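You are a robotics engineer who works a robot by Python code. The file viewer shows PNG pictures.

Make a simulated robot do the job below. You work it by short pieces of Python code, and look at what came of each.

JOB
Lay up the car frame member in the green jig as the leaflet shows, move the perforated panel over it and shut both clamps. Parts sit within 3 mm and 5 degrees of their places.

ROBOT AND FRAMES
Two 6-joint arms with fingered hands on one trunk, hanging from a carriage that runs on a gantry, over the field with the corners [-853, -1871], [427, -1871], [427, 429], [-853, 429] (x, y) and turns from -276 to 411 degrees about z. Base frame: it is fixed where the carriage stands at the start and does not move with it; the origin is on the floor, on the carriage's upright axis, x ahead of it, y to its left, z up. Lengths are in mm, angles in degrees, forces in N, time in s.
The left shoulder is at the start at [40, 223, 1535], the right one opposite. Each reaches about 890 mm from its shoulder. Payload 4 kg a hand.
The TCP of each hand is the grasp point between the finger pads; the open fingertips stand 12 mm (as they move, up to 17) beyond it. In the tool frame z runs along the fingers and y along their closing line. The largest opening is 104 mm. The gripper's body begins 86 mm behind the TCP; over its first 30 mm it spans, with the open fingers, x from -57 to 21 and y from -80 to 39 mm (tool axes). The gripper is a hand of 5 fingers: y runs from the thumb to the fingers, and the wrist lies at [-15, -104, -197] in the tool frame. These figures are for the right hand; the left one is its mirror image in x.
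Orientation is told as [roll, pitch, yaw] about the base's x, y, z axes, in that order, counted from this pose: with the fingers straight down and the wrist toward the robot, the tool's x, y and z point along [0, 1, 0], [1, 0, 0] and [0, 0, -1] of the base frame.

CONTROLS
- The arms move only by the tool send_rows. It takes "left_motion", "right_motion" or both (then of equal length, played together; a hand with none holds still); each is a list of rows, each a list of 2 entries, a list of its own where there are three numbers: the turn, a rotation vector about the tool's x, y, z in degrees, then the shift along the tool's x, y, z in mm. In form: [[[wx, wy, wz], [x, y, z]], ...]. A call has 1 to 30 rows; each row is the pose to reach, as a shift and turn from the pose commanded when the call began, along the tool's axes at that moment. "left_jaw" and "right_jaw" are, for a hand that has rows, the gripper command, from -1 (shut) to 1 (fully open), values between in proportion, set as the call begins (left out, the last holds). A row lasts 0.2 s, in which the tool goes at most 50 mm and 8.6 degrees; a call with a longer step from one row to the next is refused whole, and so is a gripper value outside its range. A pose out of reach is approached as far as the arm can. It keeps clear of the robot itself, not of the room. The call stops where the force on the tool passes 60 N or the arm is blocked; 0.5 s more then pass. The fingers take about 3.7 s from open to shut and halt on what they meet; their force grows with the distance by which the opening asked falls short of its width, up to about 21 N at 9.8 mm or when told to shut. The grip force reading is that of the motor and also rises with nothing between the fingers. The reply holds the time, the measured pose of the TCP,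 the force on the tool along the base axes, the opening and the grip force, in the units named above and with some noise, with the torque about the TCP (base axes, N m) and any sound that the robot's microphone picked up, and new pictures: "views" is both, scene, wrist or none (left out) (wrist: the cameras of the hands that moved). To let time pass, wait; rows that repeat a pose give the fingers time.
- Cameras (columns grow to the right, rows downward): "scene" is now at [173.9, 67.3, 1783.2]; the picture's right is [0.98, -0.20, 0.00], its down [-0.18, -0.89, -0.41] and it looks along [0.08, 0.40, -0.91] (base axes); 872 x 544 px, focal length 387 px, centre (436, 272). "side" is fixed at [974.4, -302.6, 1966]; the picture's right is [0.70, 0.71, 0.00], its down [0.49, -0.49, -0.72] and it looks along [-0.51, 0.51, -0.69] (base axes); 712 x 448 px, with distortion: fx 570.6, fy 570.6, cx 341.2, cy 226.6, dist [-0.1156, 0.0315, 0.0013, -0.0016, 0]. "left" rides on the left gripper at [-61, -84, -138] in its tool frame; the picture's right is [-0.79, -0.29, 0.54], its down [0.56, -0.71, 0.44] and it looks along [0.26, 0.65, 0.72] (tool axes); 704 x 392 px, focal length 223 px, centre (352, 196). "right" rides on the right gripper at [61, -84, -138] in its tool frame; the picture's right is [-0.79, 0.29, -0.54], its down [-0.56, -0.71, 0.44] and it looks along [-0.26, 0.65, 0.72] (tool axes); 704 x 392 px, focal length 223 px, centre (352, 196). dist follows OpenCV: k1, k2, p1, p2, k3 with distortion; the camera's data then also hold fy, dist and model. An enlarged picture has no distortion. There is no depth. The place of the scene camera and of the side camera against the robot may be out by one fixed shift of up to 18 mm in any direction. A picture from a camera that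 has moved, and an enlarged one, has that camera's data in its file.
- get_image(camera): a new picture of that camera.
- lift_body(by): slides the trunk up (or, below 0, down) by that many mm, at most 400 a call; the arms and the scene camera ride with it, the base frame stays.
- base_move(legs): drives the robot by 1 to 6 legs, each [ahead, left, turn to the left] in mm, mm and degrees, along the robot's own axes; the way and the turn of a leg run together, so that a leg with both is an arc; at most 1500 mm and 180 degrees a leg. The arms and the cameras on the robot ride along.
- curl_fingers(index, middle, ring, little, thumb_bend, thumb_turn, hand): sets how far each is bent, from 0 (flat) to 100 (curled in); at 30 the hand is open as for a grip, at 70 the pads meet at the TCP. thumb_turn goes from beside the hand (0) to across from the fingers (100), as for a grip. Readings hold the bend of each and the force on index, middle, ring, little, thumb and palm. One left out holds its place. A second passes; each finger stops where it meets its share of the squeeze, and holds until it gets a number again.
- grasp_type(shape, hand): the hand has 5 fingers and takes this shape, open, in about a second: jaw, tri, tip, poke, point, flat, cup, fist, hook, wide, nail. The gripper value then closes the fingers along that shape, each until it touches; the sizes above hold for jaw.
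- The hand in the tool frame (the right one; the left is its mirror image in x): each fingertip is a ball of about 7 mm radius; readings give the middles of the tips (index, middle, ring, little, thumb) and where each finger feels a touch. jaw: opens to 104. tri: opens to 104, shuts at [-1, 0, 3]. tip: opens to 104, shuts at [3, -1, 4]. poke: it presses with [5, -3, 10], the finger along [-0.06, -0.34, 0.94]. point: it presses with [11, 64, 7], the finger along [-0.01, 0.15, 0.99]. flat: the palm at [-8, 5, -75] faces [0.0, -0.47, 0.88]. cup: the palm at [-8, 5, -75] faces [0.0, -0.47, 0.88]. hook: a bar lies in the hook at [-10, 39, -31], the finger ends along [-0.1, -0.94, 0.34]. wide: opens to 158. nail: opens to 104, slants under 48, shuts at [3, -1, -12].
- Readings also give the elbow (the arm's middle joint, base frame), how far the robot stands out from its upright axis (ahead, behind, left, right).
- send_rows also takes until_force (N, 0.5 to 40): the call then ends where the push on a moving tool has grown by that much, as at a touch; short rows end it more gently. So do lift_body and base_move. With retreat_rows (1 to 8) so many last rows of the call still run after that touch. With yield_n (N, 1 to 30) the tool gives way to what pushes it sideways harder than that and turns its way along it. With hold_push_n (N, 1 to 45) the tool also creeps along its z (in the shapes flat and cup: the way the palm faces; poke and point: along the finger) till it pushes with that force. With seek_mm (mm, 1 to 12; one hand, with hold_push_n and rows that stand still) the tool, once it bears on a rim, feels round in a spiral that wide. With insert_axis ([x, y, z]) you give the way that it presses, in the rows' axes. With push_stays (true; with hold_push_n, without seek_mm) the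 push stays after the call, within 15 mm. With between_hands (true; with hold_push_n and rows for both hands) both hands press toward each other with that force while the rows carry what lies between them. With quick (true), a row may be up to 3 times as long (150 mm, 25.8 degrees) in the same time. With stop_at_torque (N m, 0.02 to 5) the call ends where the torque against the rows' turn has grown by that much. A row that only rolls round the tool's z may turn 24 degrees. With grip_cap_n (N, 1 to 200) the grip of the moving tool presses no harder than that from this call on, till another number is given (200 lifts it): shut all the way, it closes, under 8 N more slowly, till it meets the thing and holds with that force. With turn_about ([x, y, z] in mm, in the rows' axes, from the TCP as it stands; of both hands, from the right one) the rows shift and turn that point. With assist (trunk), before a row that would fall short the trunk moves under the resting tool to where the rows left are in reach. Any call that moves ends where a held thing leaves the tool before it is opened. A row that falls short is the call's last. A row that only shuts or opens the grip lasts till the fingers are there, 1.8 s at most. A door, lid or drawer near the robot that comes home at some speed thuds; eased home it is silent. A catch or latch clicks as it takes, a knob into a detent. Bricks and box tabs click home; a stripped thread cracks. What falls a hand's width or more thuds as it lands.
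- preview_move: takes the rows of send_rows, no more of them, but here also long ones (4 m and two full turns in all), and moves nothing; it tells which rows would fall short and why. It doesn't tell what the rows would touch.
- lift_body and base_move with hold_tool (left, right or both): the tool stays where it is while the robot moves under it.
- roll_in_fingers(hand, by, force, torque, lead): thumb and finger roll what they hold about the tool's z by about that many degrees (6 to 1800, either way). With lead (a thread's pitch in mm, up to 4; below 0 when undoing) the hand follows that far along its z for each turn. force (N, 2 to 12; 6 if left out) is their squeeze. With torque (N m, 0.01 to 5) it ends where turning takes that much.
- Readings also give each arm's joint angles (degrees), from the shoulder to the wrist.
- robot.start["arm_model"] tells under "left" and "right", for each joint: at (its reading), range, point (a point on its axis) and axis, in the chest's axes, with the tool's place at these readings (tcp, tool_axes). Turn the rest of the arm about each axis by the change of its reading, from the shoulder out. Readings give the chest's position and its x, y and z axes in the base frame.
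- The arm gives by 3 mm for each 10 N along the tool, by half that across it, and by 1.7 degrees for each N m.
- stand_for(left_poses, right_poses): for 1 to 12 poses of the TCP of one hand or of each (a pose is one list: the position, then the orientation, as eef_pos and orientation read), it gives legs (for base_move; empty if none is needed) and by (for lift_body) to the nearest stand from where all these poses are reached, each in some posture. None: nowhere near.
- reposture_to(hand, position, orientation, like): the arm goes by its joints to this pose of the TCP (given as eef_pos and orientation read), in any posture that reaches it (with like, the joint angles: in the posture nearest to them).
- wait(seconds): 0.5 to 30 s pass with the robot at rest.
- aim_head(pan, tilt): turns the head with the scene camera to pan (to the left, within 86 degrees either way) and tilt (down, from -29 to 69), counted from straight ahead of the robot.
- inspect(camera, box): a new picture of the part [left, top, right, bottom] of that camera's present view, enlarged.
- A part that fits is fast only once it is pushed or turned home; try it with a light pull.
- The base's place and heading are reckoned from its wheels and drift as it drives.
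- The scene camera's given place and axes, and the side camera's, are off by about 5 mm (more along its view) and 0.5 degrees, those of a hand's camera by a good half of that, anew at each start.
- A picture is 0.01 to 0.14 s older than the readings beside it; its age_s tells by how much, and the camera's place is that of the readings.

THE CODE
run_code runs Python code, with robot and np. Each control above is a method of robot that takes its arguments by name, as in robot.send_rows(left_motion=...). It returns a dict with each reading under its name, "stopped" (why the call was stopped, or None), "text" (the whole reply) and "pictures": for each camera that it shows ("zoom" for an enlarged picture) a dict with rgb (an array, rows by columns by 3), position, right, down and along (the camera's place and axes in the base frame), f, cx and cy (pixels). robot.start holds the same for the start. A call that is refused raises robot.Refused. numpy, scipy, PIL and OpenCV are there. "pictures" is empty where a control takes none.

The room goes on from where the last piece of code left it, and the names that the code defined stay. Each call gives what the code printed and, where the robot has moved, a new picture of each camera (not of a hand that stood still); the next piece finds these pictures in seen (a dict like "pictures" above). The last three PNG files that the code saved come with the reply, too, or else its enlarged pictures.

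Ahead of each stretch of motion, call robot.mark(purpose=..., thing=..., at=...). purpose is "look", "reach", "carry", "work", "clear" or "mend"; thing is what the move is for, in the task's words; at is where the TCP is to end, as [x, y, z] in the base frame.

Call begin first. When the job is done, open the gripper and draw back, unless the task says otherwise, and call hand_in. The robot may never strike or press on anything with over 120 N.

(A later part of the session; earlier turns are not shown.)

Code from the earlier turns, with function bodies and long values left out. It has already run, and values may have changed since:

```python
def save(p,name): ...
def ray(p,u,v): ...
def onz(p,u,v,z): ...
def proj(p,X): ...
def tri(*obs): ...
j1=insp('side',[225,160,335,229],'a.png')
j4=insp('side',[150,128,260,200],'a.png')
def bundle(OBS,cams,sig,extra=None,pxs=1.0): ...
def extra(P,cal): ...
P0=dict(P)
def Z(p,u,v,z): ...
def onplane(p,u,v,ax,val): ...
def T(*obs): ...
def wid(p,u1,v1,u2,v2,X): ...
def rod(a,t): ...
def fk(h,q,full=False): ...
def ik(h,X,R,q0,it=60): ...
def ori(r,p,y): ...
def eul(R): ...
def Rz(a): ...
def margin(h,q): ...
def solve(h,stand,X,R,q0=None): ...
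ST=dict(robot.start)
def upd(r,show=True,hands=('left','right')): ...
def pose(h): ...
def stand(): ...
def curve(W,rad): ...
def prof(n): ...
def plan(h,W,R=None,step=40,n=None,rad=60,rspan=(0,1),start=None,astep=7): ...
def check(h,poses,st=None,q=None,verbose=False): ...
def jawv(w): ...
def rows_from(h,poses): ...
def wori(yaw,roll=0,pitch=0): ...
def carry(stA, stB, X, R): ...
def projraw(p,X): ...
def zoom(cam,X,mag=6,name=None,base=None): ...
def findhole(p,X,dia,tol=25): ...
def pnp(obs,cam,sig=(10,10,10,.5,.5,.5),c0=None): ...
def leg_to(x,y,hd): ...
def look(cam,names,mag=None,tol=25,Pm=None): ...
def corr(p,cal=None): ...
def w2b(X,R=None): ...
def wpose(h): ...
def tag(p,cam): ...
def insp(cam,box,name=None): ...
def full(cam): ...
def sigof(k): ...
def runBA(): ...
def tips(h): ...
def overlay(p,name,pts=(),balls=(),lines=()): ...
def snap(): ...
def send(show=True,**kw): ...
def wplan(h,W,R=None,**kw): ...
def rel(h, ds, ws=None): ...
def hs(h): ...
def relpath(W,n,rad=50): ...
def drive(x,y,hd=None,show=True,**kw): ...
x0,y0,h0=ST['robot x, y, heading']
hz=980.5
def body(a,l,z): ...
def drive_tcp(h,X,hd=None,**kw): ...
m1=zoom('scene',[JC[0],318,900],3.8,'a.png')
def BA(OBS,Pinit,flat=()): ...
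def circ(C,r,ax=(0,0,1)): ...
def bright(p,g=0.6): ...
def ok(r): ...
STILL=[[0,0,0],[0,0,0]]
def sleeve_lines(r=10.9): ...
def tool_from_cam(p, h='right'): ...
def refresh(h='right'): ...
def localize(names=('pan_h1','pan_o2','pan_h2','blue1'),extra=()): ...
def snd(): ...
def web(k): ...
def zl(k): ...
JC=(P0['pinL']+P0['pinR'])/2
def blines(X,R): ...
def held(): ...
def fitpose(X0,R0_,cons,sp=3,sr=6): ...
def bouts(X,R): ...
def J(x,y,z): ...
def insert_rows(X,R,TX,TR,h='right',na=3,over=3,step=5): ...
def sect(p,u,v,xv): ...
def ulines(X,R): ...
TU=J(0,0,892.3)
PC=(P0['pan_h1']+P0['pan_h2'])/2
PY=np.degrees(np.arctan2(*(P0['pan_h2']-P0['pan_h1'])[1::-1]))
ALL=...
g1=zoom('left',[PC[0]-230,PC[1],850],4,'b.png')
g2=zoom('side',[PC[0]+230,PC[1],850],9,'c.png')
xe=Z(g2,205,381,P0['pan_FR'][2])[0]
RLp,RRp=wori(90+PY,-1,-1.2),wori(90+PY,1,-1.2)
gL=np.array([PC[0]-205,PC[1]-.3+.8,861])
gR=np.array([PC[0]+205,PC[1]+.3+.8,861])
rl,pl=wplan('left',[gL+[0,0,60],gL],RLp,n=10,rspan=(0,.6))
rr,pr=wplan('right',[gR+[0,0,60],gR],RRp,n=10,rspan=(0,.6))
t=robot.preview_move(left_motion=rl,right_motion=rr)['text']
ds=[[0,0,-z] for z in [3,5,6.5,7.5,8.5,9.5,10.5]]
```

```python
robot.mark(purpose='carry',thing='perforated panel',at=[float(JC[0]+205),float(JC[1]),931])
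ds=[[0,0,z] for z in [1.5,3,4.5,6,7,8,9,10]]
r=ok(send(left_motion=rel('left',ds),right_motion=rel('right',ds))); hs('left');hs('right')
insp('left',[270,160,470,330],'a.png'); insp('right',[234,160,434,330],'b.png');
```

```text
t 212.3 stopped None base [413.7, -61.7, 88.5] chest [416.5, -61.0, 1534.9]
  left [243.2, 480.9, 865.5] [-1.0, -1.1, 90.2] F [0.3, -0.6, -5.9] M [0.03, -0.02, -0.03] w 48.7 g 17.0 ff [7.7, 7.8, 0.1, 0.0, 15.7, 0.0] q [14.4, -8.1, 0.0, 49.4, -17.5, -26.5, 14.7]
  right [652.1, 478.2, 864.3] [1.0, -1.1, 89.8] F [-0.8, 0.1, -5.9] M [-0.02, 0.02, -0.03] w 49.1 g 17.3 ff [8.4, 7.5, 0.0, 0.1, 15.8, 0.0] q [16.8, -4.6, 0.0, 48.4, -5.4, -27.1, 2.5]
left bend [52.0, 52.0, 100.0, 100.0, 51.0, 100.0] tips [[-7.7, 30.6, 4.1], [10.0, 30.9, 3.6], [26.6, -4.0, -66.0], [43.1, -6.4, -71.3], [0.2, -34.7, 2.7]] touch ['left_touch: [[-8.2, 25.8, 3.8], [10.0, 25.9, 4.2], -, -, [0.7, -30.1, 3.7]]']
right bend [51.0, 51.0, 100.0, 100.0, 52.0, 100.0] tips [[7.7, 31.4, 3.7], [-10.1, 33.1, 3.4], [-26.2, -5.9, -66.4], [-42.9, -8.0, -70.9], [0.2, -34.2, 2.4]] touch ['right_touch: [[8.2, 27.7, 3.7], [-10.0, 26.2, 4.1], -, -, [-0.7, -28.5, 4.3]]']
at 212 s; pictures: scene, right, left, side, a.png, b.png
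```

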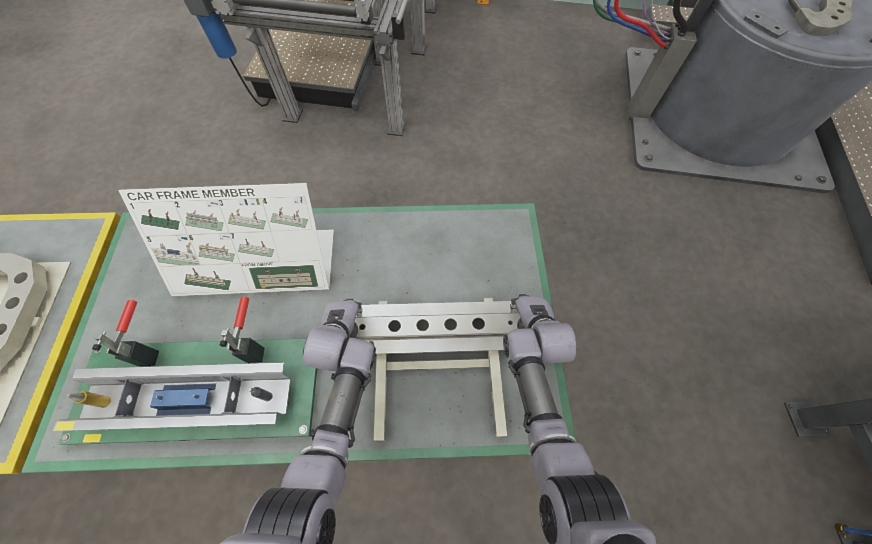

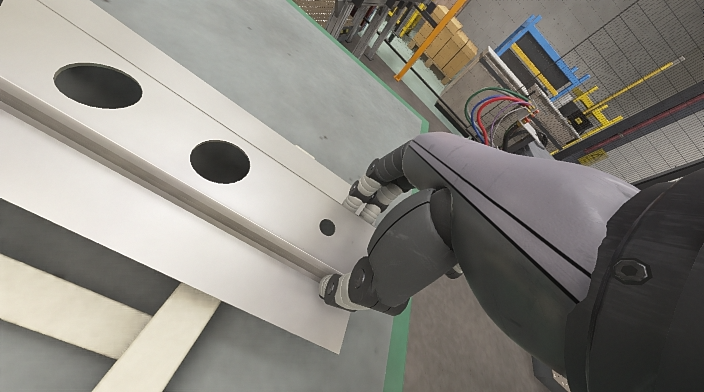

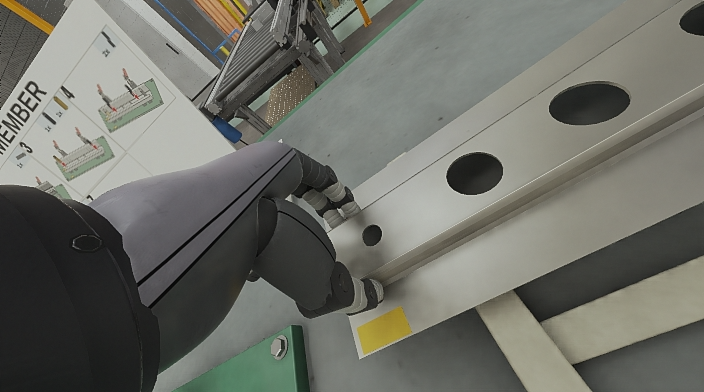

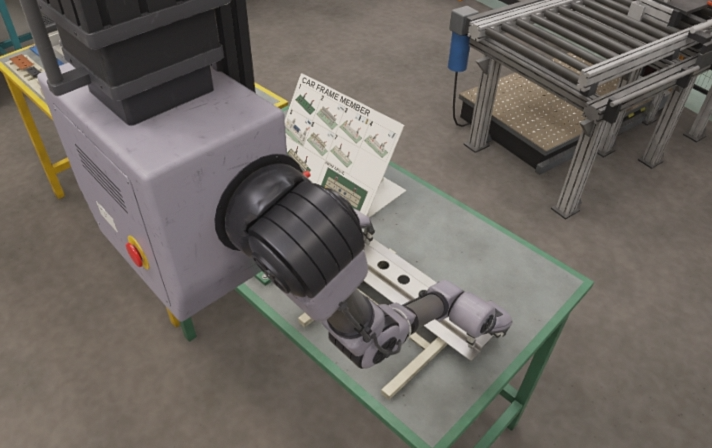

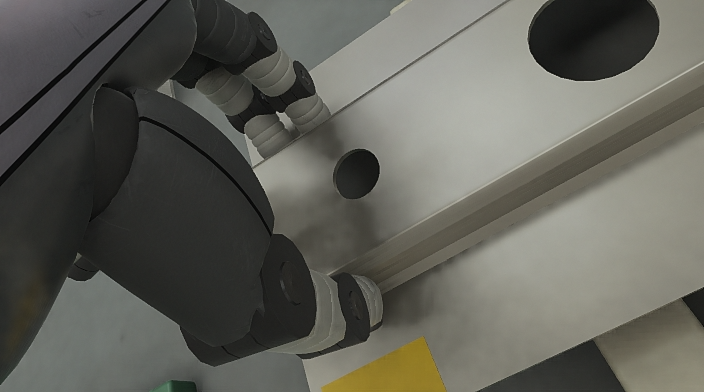

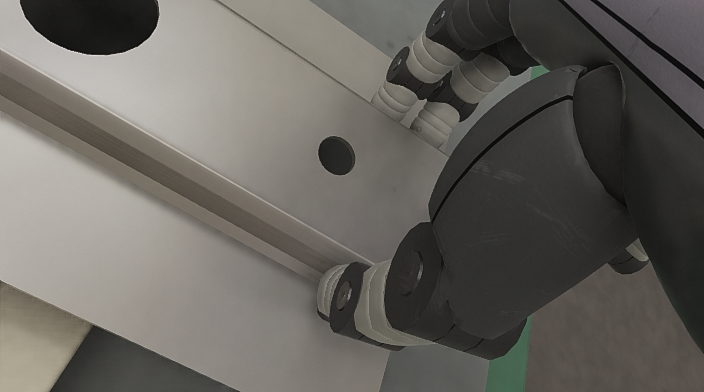

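```python
n=12; zs=172*(1-np.cos(np.pi*np.arange(1,n+1)/n))/2; ds=[[-6*z/172,0,z] for z in zs]
t=robot.preview_move(left_motion=rel('left',ds),right_motion=rel('right',ds))['text']; assert t.startswith('every'),t
r=ok(send(left_motion=rel('left',ds),right_motion=rel('right',ds))); hs('left');hs('right')
for h in('left','right'): assert ST[h+'_grip_width']>47 and ST[h+'_finger forces'][4]>13
mid=(wpose('left')[0]+wpose('right')[0])/2; x0,y0,h0=ST['robot x, y, heading']
r=ok(drive(x0+JC[0]-mid[0]+.5,y0+JC[1]-mid[1]+1)); hs('left');hs('right')
hz=(ST['left_eef_pos'][2]+ST['right_eef_pos'][2])/2+2.5
g1=insp('left',[300,170,460,300],'a.png'); g2=insp('right',[244,170,404,300],'b.png'); g3=zoom('scene',[JC[0],318,hz-40],3.5,'c.png')
```

```text
Traceback (most recent call last):
  File "code85", line 3, in <module>
    t=robot.preview_move(left_motion=rel('left',ds),right_motion=rel('right',ds))['text']; assert t.startswith('every'),t
                                                                                                  ~~~~~~~~~~~~^^^^^^^^^
AssertionError: left hand would fall short: row 9, 10, 11, 12 (row 9: the arm would meet the robot's body; short by 3.0 mm and 0.0 degrees; the last pose is in reach with the trunk moved by 50.0 mm; with assist the robot looks for a place from which the rows are in reach)
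left fingertips at the last pose, as now bent (base frame): [[246.0, 511.0, 1033.0], [228.0, 511.0, 1033.0], [210.0, 474.0, 1102.0], [194.0, 471.0, 1106.0], [238.0, 445.0, 1032.0]]
right fingertips at the last pose, as now bent (base frame): [[638.0, 511.0, 1033.0], [656.0, 511.0, 1033.0], [674.0, 473.0, 1102.0], [690.0, 470.0, 1106.0], [646.0, 445.0, 1033.0]]
at 212 s; pictures: scene, side
```

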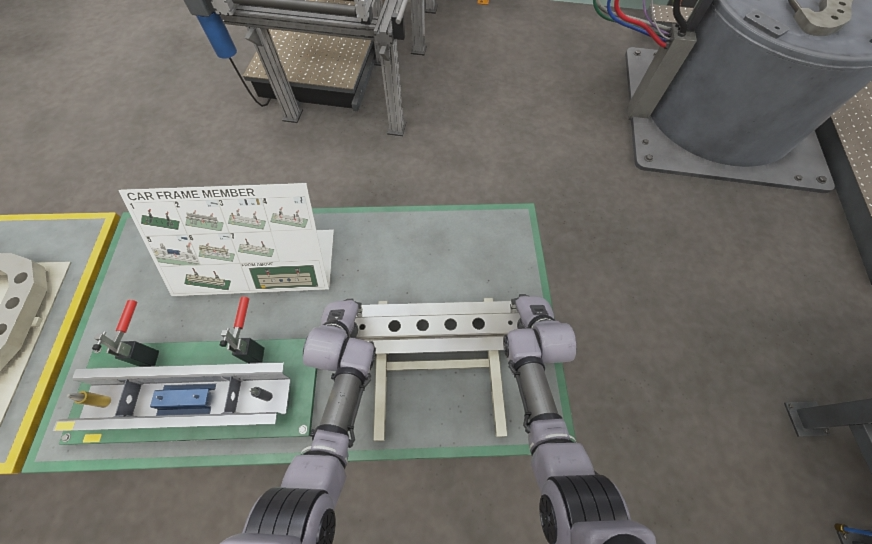

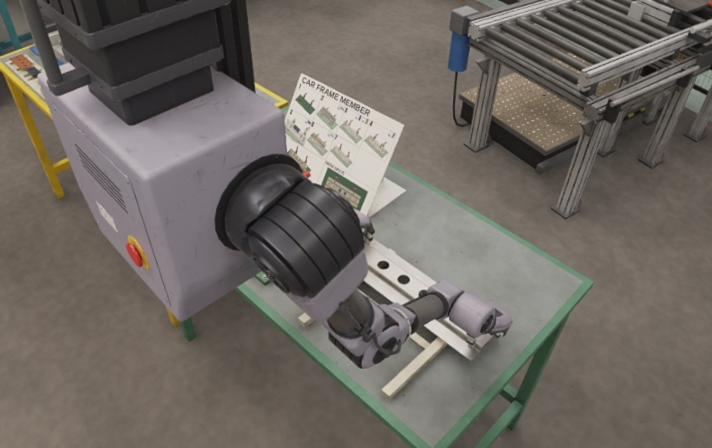

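```python
ds=[[-19*z/172,10*z/172,z] for z in zs]
t=robot.preview_move(left_motion=rel('left',ds),right_motion=rel('right',ds))['text']; assert t.startswith('every'),t
r=ok(send(left_motion=rel('left',ds),right_motion=rel('right',ds))); hs('left');hs('right')
for h in('left','right'): assert ST[h+'_grip_width']>47 and ST[h+'_finger forces'][4]>13
mid=(wpose('left')[0]+wpose('right')[0])/2; x0,y0,h0=ST['robot x, y, heading']
r=ok(drive(x0+JC[0]-mid[0]+.5,y0+JC[1]-mid[1]+1)); hs('left');hs('right')
hz=(ST['left_eef_pos'][2]+ST['right_eef_pos'][2])/2+2.5
g1=insp('left',[300,170,460,300],'a.png'); g2=insp('right',[244,170,404,300],'b.png'); g3=zoom('scene',[JC[0],318,hz-40],3.5,'c.png')
```

```text
t 215.2 stopped None base [413.7, -61.7, 88.5] chest [416.6, -61.2, 1534.9]
  left [224.7, 489.9, 1037.4] [-1.0, -1.1, 90.2] F [-0.7, -0.7, -4.8] M [-0.04, -0.01, 0.03] w 48.9 g 17.5 ff [7.8, 7.8, 0.1, 0.0, 15.8, 0.0] q [9.8, -9.6, 0.0, 90.3, -10.0, -62.1, 2.4]
  right [633.1, 488.1, 1036.0] [1.0, -1.2, 89.9] F [0.9, -0.3, -5.4] M [0.04, -0.02, -0.06] w 48.8 g 17.4 ff [8.5, 7.0, 0.1, 0.0, 15.4, 0.0] q [11.7, -9.8, 0.0, 88.2, -8.0, -61.8, -1.2]
left bend [52.0, 52.0, 100.0, 100.0, 51.0, 100.0] tips [[-7.7, 30.6, 4.1], [10.0, 30.9, 3.6], [26.6, -4.0, -66.0], [43.1, -6.4, -71.3], [1.0, -35.5, 2.8]] touch ['left_touch: [[-8.5, 26.1, 4.0], [10.2, 25.7, 4.9], -, -, [0.5, -29.7, 3.9]]']
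right bend [51.0, 51.0, 100.0, 100.0, 53.0, 100.0] tips [[7.7, 31.4, 3.7], [-10.1, 33.1, 3.4], [-26.2, -5.9, -66.4], [-43.0, -7.0, -71.0], [0.2, -34.2, 2.4]] touch ['right_touch: [[8.2, 28.1, 3.9], [-10.1, 27.8, 3.7], -, -, [0.6, -29.3, 4.2]]']
t 218.8 stopped None base [-145.2, -232.4, 88.4] chest [-145.1, -230.5, 1535.1]
  left [-337.3, 320.5, 1036.4] [-1.0, -1.1, 90.2] F [-0.1, 0.2, -5.7] M [-0.05, 0.0, -0.01] w 48.9 g 17.0 ff [7.9, 7.9, 0.0, 0.0, 15.6, 0.0] q [9.9, -9.6, 0.0, 90.3, -10.0, -62.1, 2.4]
  right [69.7, 318.6, 1034.5] [1.0, -1.1, 90.0] F [0.9, 1.1, -6.0] M [0.0, 0.02, -0.01] w 48.7 g 16.7 ff [8.2, 7.2, 0.0, 0.1, 15.4, 0.0] q [11.7, -9.7, 0.0, 88.2, -7.8, -61.8, -1.3]
left bend [52.0, 52.0, 100.0, 100.0, 51.0, 100.0] tips [[-7.7, 30.6, 4.1], [10.0, 30.9, 3.6], [26.6, -4.0, -66.0], [43.1, -6.4, -71.3], [-0.2, -34.4, 3.3]] touch ['left_touch: [[-8.0, 26.2, 3.7], [9.9, 26.6, 3.3], -, -, [0.0, -30.5, 4.0]]']
right bend [51.0, 51.0, 100.0, 100.0, 53.0, 100.0] tips [[7.7, 31.4, 3.7], [-10.1, 33.1, 3.4], [-26.2, -5.9, -66.4], [-43.0, -7.0, -71.0], [0.2, -34.2, 2.4]] touch ['right_touch: [[8.9, 26.9, 3.1], [-9.8, 27.7, 4.1], -, -, [0.2, -28.4, 4.1]]']
at 219 s; pictures: scene, right, left, side, a.png, b.png, c.png
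```

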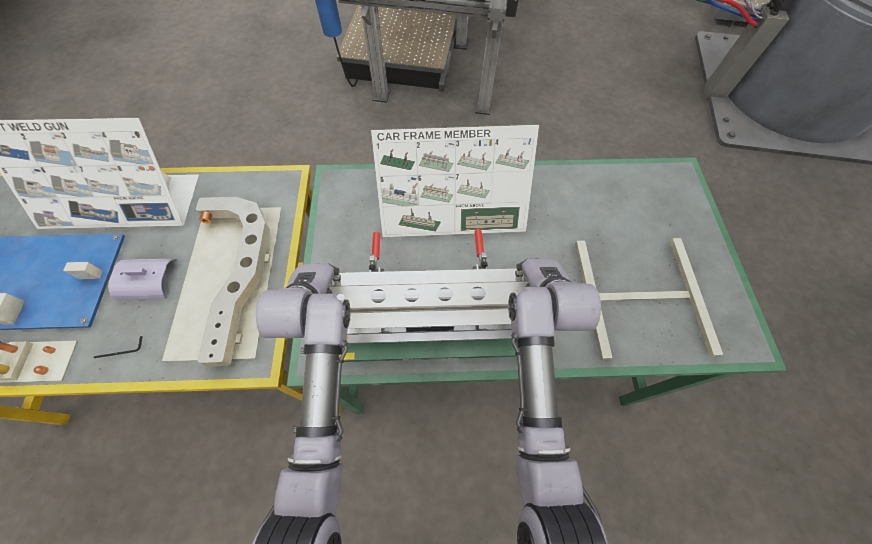

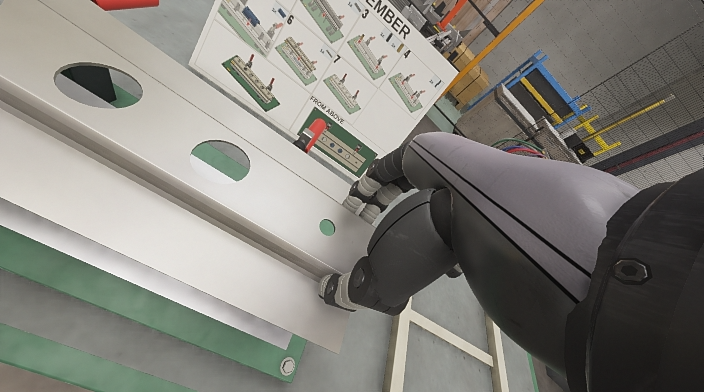

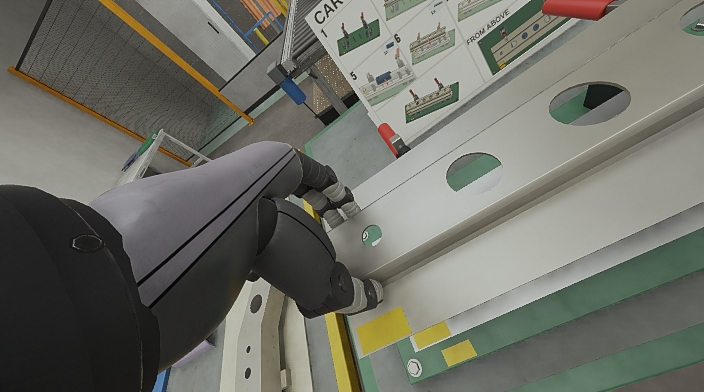

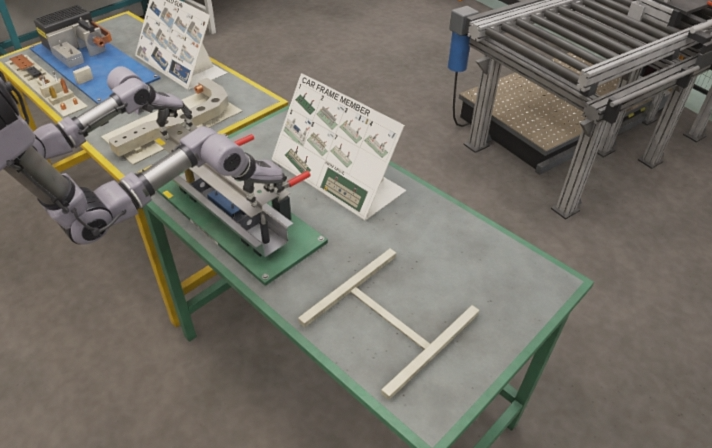

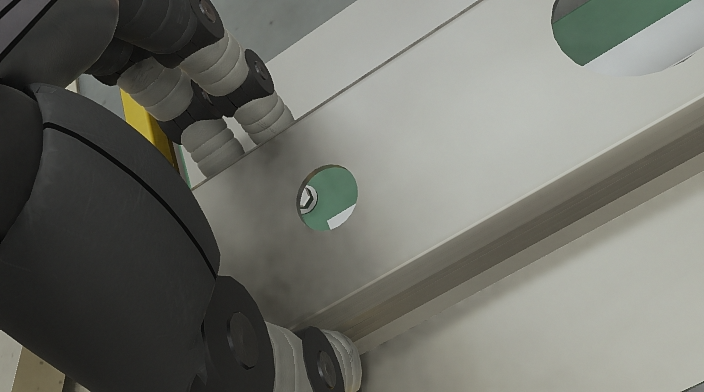

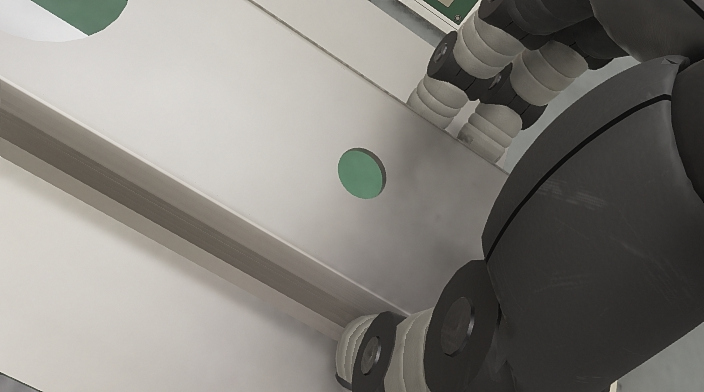

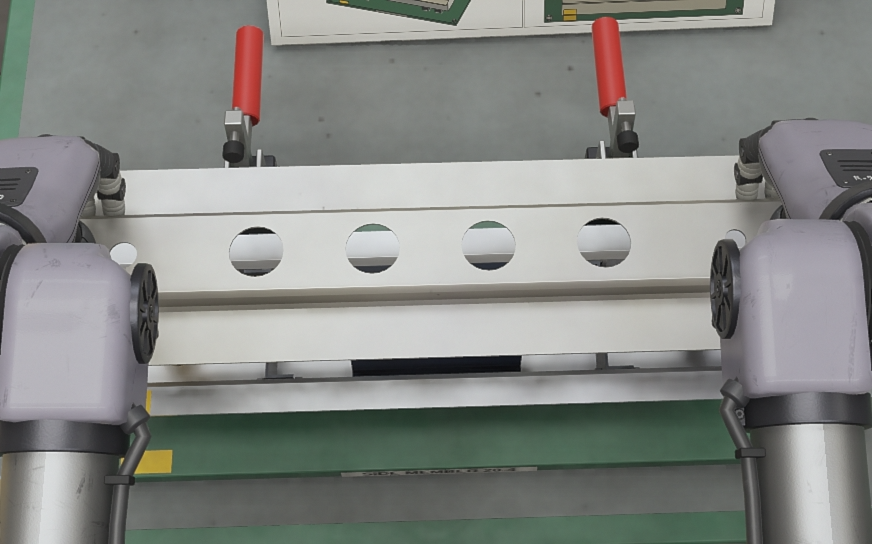

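```python
hL,e1=T((g1,327,198),(g3,123,255)); hR,e2=T((g2,362,173),(g3,735,239)); print(hL,e1,hR,e2,P0['pinL'],P0['pinR'])
cx=((P0['pinL']-hL)[0]+(P0['pinR']-hR)[0])/2-1.0
dL=np.array([cx,(P0['pinL']-hL)[1]+.8,973-ST['left_eef_pos'][2]]); dR=np.array([cx,(P0['pinR']-hR)[1]+.8,972-ST['right_eef_pos'][2]]); print(dL,dR)
assert np.abs(dL[:2]).max()<6 and np.abs(dR[:2]).max()<6
r=ok(send(left_motion=rel('left',relpath([dL],7)),right_motion=rel('right',relpath([dR],7))))
g1=insp('left',[330,200,420,270],'a.png'); g2=insp('right',[285,195,375,260],'b.png'); g3=zoom('scene',[JC[0],318,960],3.5,'c.png'); g4=zoom('side',[20,318,965],7)
```

```text
[-320.68  318.95 1035.33] [0.1, 0.1] [  50.83  319.81 1033.74] [0.7, 0.7] [-317.18  316.99  961.31] [ 52.22 317.66 961.33]
[  1.44  -1.16 -63.4 ] [  1.44  -1.35 -62.5 ]
t 220.5 stopped None base [-145.5, -232.5, 88.4] chest [-145.3, -230.6, 1535.1]
  left [-336.0, 319.5, 973.4] [-1.0, -1.1, 90.2] F [-0.1, 0.7, -5.4] M [0.01, -0.02, 0.02] w 48.9 g 16.4 ff [7.9, 7.7, 0.0, 0.0, 15.7, 0.0] q [9.6, -8.5, 0.0, 78.7, -10.1, -50.3, 4.7]
  right [71.2, 318.6, 972.8] [1.0, -1.2, 90.0] F [-0.7, 0.0, -5.3] M [0.03, 0.01, -0.01] w 48.7 g 16.7 ff [8.1, 7.2, 0.0, 0.0, 15.4, 0.0] q [11.6, -8.2, 0.0, 76.8, -7.1, -50.3, 0.3]
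at 221 s; pictures: scene, right, left, side, a.png, b.png, c.png
```

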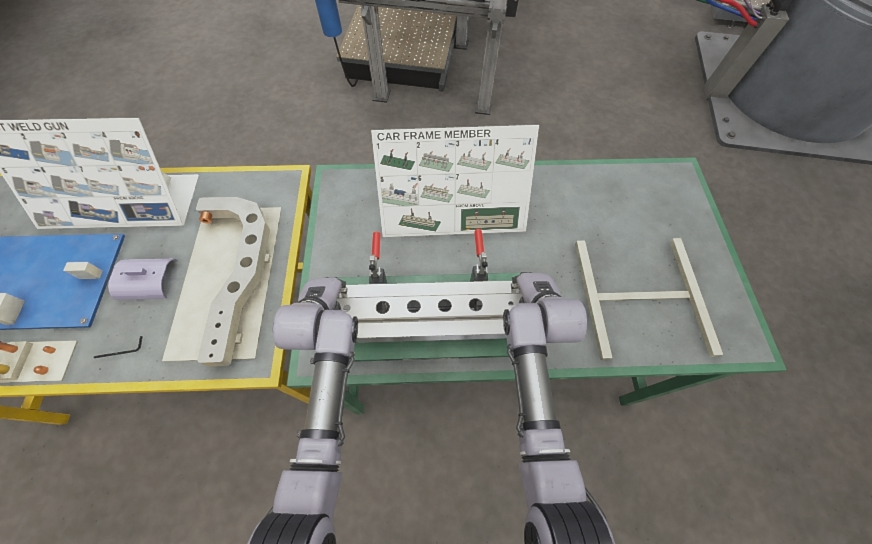

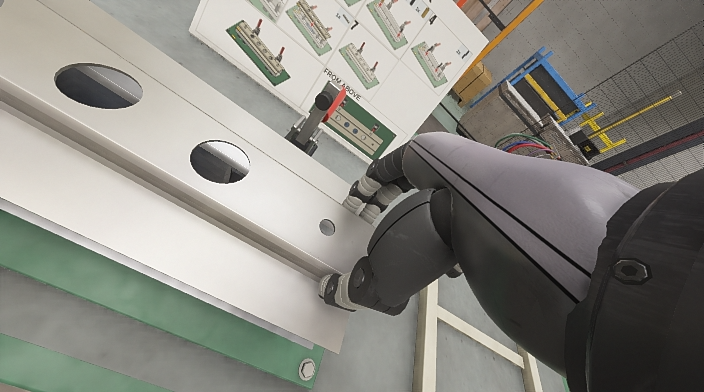

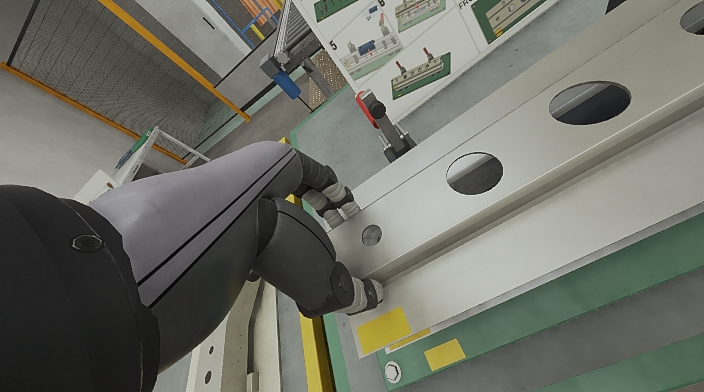

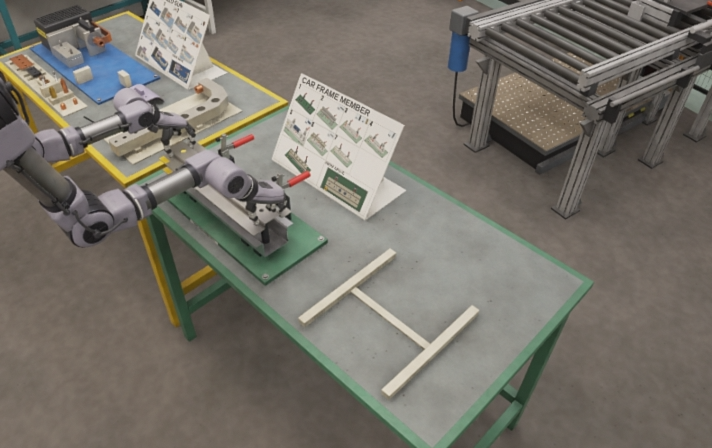

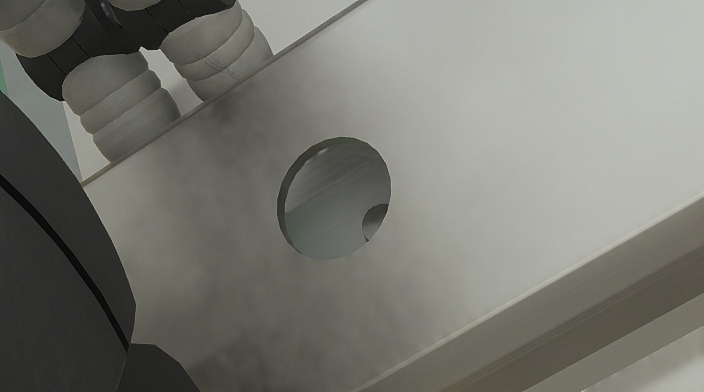

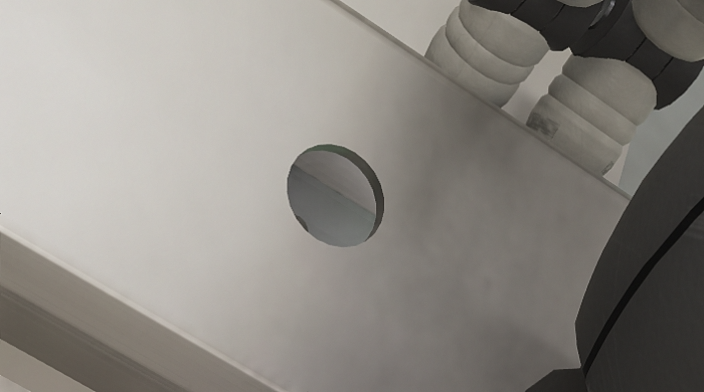

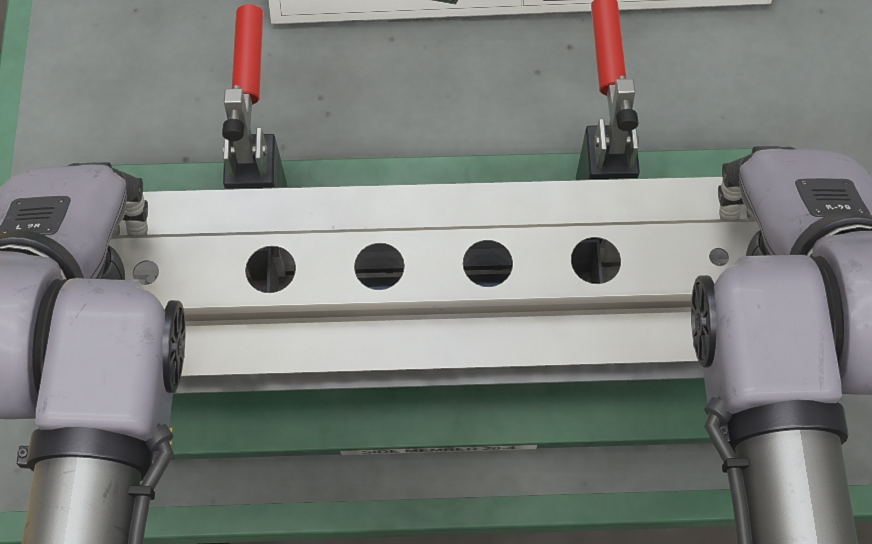

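```python
zl_=tool_from_cam(g1,'left')[0][2]+1.3; zr_=tool_from_cam(g2,'right')[0][2]+2.8
hL=Z(g1,334,198.5,zl_); pL=Z(g1,386,226,961.3); hR=Z(g2,335,195.5,zr_); pR=Z(g2,291,232,961.3)
print(hL,pL,pL-hL,'|',hR,pR,pR-hR)
print(Z(g3,145.5,272,zl_)-P0['pinL'],Z(g3,718.5,256.5,zr_)-P0['pinR'],Z(g3,625,86,P0['armtop'][2])-P0['armtop'])
overlay(g4,'a.png',pts=[P0['pinR']])
```

```text
[-318.08  317.76  973.39] [-316.49  317.12  961.3 ] [  1.59  -0.64 -12.09] | [ 50.79 317.   975.48] [ 51.52 318.08 961.3 ] [  0.73   1.08 -14.18]
[-1.9   0.77 12.08] [-1.42 -0.32 14.15] [-1.65  0.58  0.  ]
at 221 s; pictures: a.png
```

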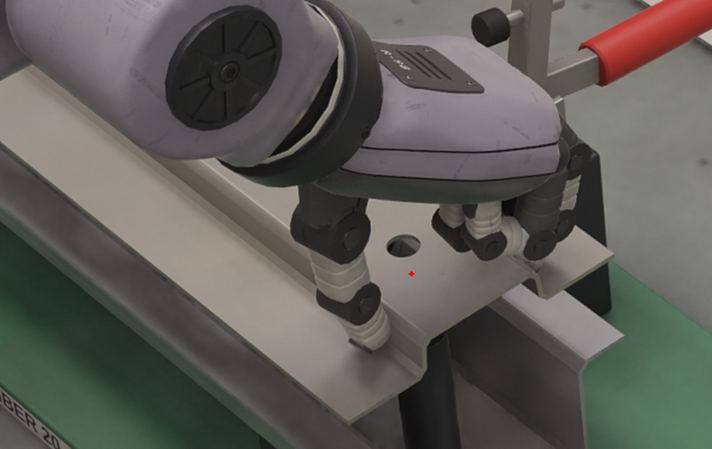

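```python
zs=[-4,-8,-12,-17,-22,-27,-31,-35,-38,-40,-42,-44]
dl=[np.array([.7,-.3,0])*min(1,(i+1)/2)+[0,0,z] for i,z in enumerate(zs)]; dr=[np.array([.7,.7,-.3])*min(1,(i+1)/2)+[0,0,z] for i,z in enumerate(zs)]
r=send(left_motion=rel('left',dl),right_motion=rel('right',dr),until_force=7); hs('left');hs('right')
g4=zoom('side',[60,318,925],7,'a.png'); insp('left',[300,170,460,390],'b.png'); insp('right',[244,170,404,390],'c.png');
```

```text
t 223.7 stopped stopped in row 12 (left hand): the force on the tool changed by as much as was asked; the commanded pose now lies on the row's line, as far along as the tool got base [-145.5, -232.5, 88.4] chest [-145.4, -230.4, 1535.0]
  left [-335.7, 320.8, 932.3] [-1.2, -1.0, 90.3] F [0.0, -0.7, -2.9] M [-0.02, 0.02, -0.02] w 48.8 g 16.9 ff [7.9, 7.9, 0.0, 0.0, 16.6, 0.1] q [10.9, -7.7, 0.0, 69.2, -10.7, -42.3, 6.7]
  right [72.7, 318.9, 932.1] [1.0, -1.1, 90.0] F [0.4, 0.4, -3.9] M [-0.03, -0.04, -0.01] w 48.8 g 16.8 ff [8.6, 7.9, 0.1, 0.0, 16.0, 0.0] q [13.1, -7.3, 0.0, 67.0, -7.1, -42.2, 1.5]
left bend [52.0, 52.0, 100.0, 100.0, 51.0, 100.0] tips [[-7.7, 30.6, 4.1], [10.0, 30.9, 3.6], [26.6, -4.0, -66.0], [43.1, -6.4, -71.3], [-0.2, -34.4, 3.3]] touch ['left_touch: [[-7.9, 26.8, 4.0], [10.6, 26.2, 4.6], -, -, [-0.7, -31.0, 4.0]]']
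right bend [51.0, 51.0, 100.0, 100.0, 53.0, 100.0] tips [[7.7, 31.4, 3.7], [-10.1, 33.1, 3.4], [-26.2, -5.9, -66.4], [-43.0, -7.0, -71.0], [0.2, -34.2, 2.4]] touch ['right_touch: [[7.6, 26.4, 4.2], [-10.4, 27.8, 3.7], -, -, [0.4, -28.9, 4.0]]']
at 224 s; pictures: scene, right, left, side, a.png, b.png, c.png
```

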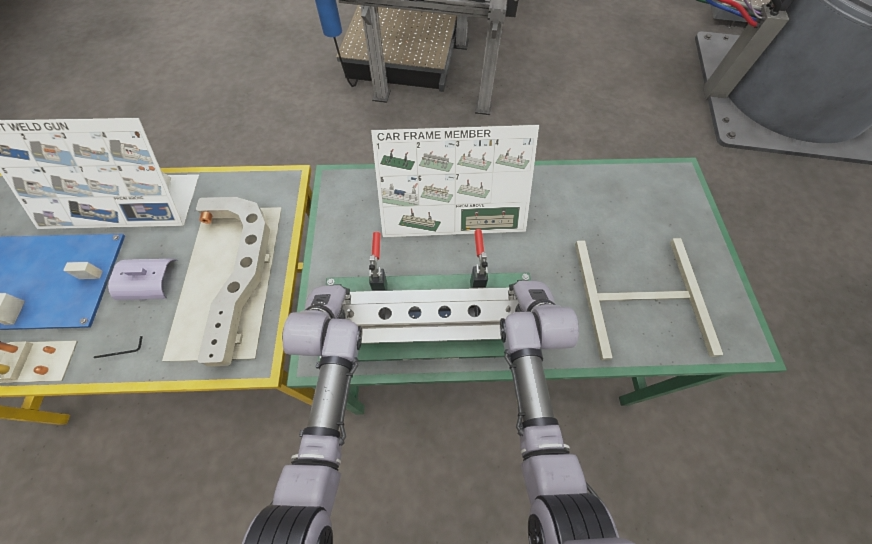

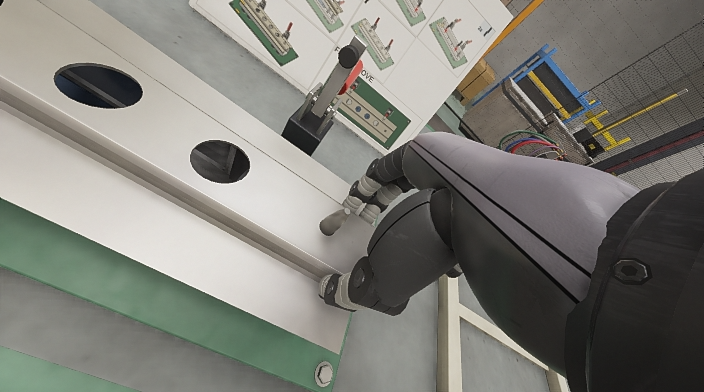

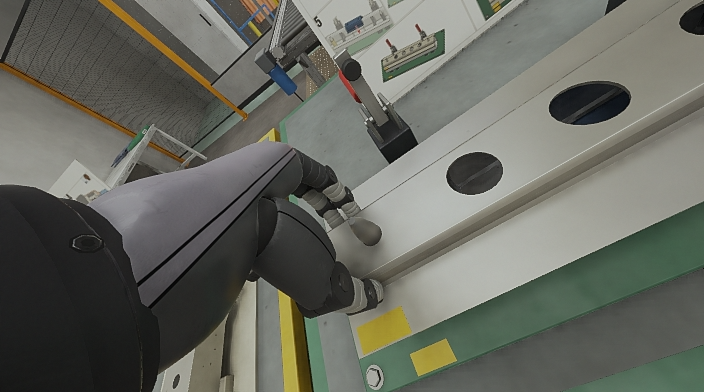

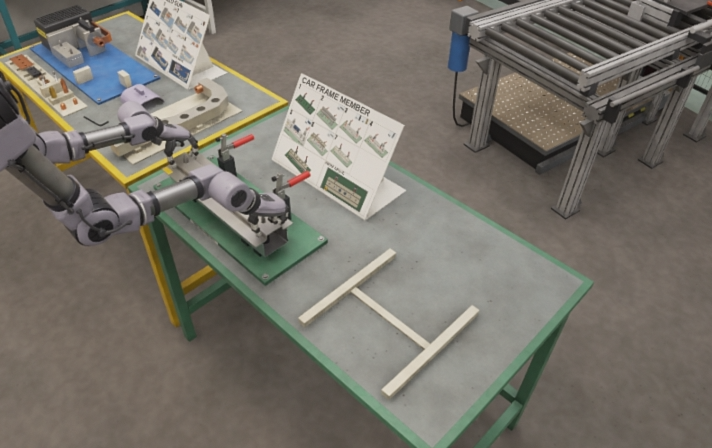

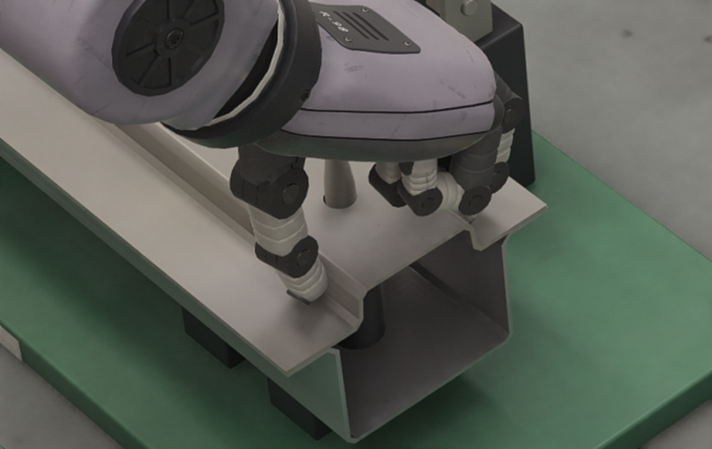

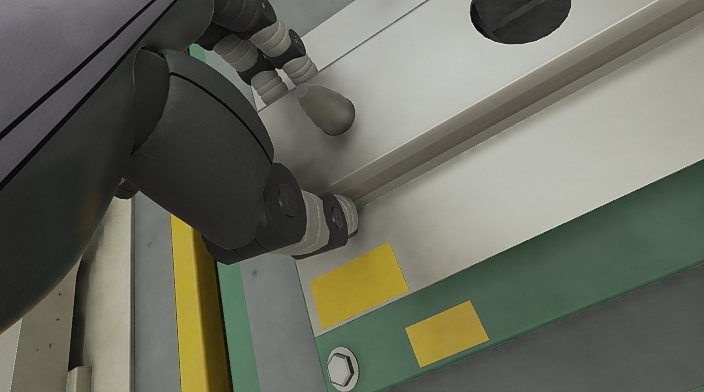

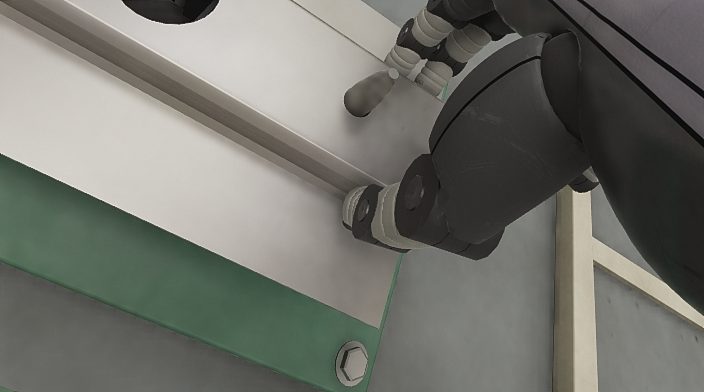

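```python
print(P0['pivotR'],P0['armtop'])
xR=P0['armtop'][0]; xL=2*JC[0]-xR; print(xR,xL,T((j4,474,47),(m1,211,50)))
# handle outline (upper and lower edge) in the side zooms
for p,x,pp in [(j1,xR,[((404,140),(424,178)),((531,72),(551,111))]),(j4,xL,[((524,97),(541,131)),((644,43),(661,77))])]:
    for a,b in pp: print(onplane(p,(a[0]+b[0])/2,(a[1]+b[1])/2,0,x))
print('pivotL',onplane(j4,490,170,0,xL+P0['pivotR'][0]-xR),'pad face',onplane(j1,312,128,0,xR))
overlay(insp('right',[270,30,400,160]),'a.png',pts=[P0['pivotR'],P0['armtop']])
```

```text
[ 10.83 418.28 943.26] [  -2.37  427.49 1005.62]
-2.373764380724057 -262.77791059534445 (array([-261.93,  427.56, 1004.53]), [0.3, 0.3])
[ -2.37 454.53 951.54]
[ -2.37 528.79 947.34]
[-262.78  454.13  950.91]
[-262.78  528.92  946.62]
pivotL [-249.58  417.15  942.83] pad face [ -2.37 402.13 998.9 ]
at 224 s; pictures: a.png
```

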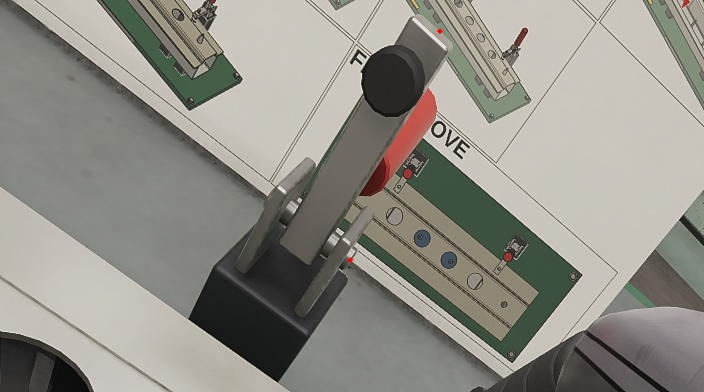

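```python
PV={'right':np.array([-2.4,418.1,943.1]),'left':np.array([-262.4,417.6,943.0])}
def Rx(a): return rod([1,0,0],np.radians(a))
def cpose(h,th,lean,low=0,rad=92):
    R=Rx(lean)@wori(180 if h=='right' else 0)
    H=PV[h]+Rx(th)@np.array([0,rad,5.1])
    return H-R@np.array([2 if h=='right' else -2,1.5,-14.5-low]),R
lean=lambda th: 8+th*0.6
print(cpose('right',0,8),cpose('right',100,68))
for sy in [-120,-60,0]:
    st=(-132,sy,90,1535)
    for h in['right','left']:
        s=1 if h=='right' else -1
        q,o=solve(h,st,*cpose(h,0,8,4),q0=np.array([20,0,0,70,40*s,-90,-90*s])); print(sy,h,q,o)
        check(h,[cpose(h,t,lean(t)) for t in np.linspace(0,102,18)],st=st,q=q)
```

```text
(array([ -0.9 , 514.1 , 934.12]), array([[-0.  , -1.  ,  0.  ],
       [-0.99,  0.  ,  0.14],
       [-0.14,  0.  , -0.99]])) (array([  -0.9 ,  411.3 , 1029.24]), array([[-0.  , -1.  ,  0.  ],
       [-0.37,  0.  ,  0.93],
       [-0.93,  0.  , -0.37]]))
-120 right [  43.68   -3.12    0.     30.     34.26  -67.4  -100.41] False
right ok False rows 18 max dq 16.3 margin 18.4 min|j6| 42.7 end [  -5.36   -2.65    0.     97.03   60.65  -42.72 -145.74]
-120 left [  44.45   -3.05    0.     28.39   34.55  -66.88 -101.02] False
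left ok False rows 18 max dq 16.1 margin 18.5 min|j6| 42.7 end [  -5.43   -2.54    0.     97.11   60.75  -42.72 -145.71]
-60 right [  43.11   -3.2     0.     25.84   38.39  -65.32 -106.06] True
right ok True rows 18 max dq 14.5 margin 17.4 min|j6| 42.7 end [ -15.13   -2.87    0.    105.91   61.62  -42.73 -147.23]
-60 left [  42.98   -3.14    0.     26.04   38.41  -65.44 -106.06] True
left ok True rows 18 max dq 14.4 margin 17.5 min|j6| 42.7 end [ -15.2    -2.74    0.    105.98   61.73  -42.72 -147.2 ]
0 right [ 22.87  -4.06   0.    60.6   34.01 -77.26 -97.2 ] True
right ok True rows 18 max dq 7.5 margin 16.4 min|j6| 41.9 end [ -24.75   -2.68    0.    113.     64.61  -41.93 -150.82]
0 left [ 22.76  -3.99   0.    60.77  34.07 -77.34 -97.22] True
left ok True rows 18 max dq 7.5 margin 16.5 min|j6| 41.9 end [ -24.82   -2.54    0.    113.06   64.73  -41.89 -150.79]
at 224 s; pictures: none, as the robot has not moved
```

```python
robot.mark(purpose='clear',thing='perforated panel',at=[0,270,1035])
ds=[[0,0,-1]]*4
r=ok(send(left_motion=rel('left',ds),right_motion=rel('right',ds),left_jaw=jawv(66),right_jaw=jawv(66),grip_cap_n=200)); hs('left');hs('right')
stK=(-132,10,ST['robot x, y, heading'][2],1535)
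RW={}
for h in['left','right']:
    X,R=cpose(h,0,8,4); X=np.array([X[0],X[1],1035]); Xc,Rc=carry(stand(),stK,X,R); Xb=pose(h)[0]
    RW[h],pp=plan(h,[Xb+[0,0,85],Xc],Rc,n=16,rspan=(.12,1),rad=40); check(h,pp)
t=robot.preview_move(left_motion=RW['left'],right_motion=RW['right'])['text']; assert t.startswith('every'),t
assert max(ST['left_finger forces']+ST['right_finger forces'])<4 and min(ST['left_grip_width'],ST['right_grip_width'])>56
r=ok(send(left_motion=RW['left'],right_motion=RW['right']))
robot.mark(purpose='reach',thing='both clamps',at=cpose('right',0,8,4)[0].tolist())
r=ok(drive(*stK[:3])); print(refresh('left'),refresh('right'))
g1=zoom('scene',[JC[0],400,930],2.8); overlay(g1,'a.png',pts=[P0['pinL'],P0['pinR'],P0['armtop'],P0['boltBR'],P0['boltBL']])
def hl(h,th): 
    a=Rx(th)@np.array([0,1,-.056]); return [circ(PV[h]+Rx(th)@np.array([0,y,z]),9.8,a) for y,z in[(36.4,8.2),(110.9,4)]]
for h,n in zip(['left','right'],'bc'): overlay(zoom(h,PV[h]+[0,70,10],2.5),n+'.png',lines=hl(h,0))
```

```text
t 225.7 stopped None base [-145.5, -232.5, 88.4] chest [-145.3, -230.0, 1535.2]
  left [-335.3, 320.3, 930.3] [-1.1, -1.2, 90.3] F [0.0, -0.2, 2.2] M [-0.1, -0.01, -0.01] w 68.3 g 0.0 ff [0.0, 0.0, 0.0, 0.0, 2.4, 0.0] q [10.7, -7.7, 0.0, 69.2, -10.7, -42.1, 6.7]
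  right [72.5, 318.2, 930.4] [1.0, -1.1, 90.0] F [0.0, -0.4, 2.9] M [-0.13, 0.01, -0.02] w 66.0 g 0.1 ff [0.0, 0.1, 0.0, 0.0, 2.7, 0.0] q [12.9, -7.2, 0.0, 66.9, -7.1, -42.0, 1.5]
left bend [44.0, 44.0, 95.0, 96.0, 43.0, 99.0] tips [[-8.4, 40.3, 4.2], [9.8, 39.6, 4.3], [26.2, -6.9, -54.9], [42.7, -10.4, -61.6], [0.3, -43.1, 3.7]] touch ['left_mean force: [-0.05, -0.05, 0.99]', 'left_touch: [-, -, -, -, [-4.0, -48.8, 10.7]]']
right bend [45.0, 45.0, 95.0, 96.0, 44.0, 99.0] tips [[8.6, 40.3, 4.5], [-9.8, 40.4, 3.7], [-26.7, -6.7, -55.9], [-42.1, -9.2, -61.1], [-0.5, -42.3, 2.7]] touch ['right_mean force: [-0.02, -0.08, 1.38]', 'right_touch: [-, -, -, -, [4.1, -46.9, 11.4]]']
left ok True rows 16 max dq 10.8 margin 15.1 min|j6| 42.3 end [ 16.91  -3.46   0.    88.6   33.5  -95.02 -84.16]
right ok True rows 16 max dq 10.3 margin 15.6 min|j6| 42.5 end [ 19.37  -7.25   0.    84.71  30.28 -95.42 -87.02]
t 229.4 stopped None base [-145.5, -232.5, 88.4] chest [-145.4, -230.1, 1535.1]
  left [-277.5, 270.6, 1035.2] [8.0, -0.1, -0.1] F [0.6, 0.3, 0.1] M [0.01, 0.0, -0.01] w 65.7 g 0.0 ff [0.1, 0.0, 0.0, 0.0, 0.1, 0.0] q [16.3, -3.4, 0.0, 89.6, 33.7, -95.4, -83.9]
  right [-15.6, 272.3, 1035.0] [-8.2, -0.1, -179.9] F [0.0, 0.2, 0.3] M [-0.03, 0.01, -0.04] w 64.7 g 0.0 ff [0.1, 0.1, 0.0, 0.0, 0.0, 0.0] q [19.0, -7.4, 0.0, 85.2, 30.2, -95.5, -87.2]
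t 231.4 stopped None base [-132.8, 8.1, 88.2] chest [-132.4, 11.9, 1534.5]
  left [-262.8, 514.2, 1036.1] [8.0, -0.1, -0.1] F [-0.6, 1.1, 0.0] M [0.0, 0.0, -0.03] w 65.7 g 0.2 ff [0.0, 0.0, 0.0, 0.0, 0.0, 0.0] q [16.3, -3.4, 0.0, 89.6, 33.7, -95.4, -83.8]
  right [-1.0, 515.2, 1035.7] [-8.2, -0.1, 179.8] F [0.0, -0.9, -0.4] M [0.03, 0.05, 0.0] w 64.7 g 0.1 ff [0.0, 0.0, 0.0, 0.1, 0.0, 0.0] q [19.0, -7.5, 0.0, 85.3, 30.2, -95.5, -87.1]
([-264.2, 513.8, 1037.3], [7.83, -0.02, -0.23]) ([-0.4, 514.9, 1034.6], [-8.23, -0.07, 179.91])
at 231 s; pictures: scene, right, left, side, a.png, b.png, c.png
```

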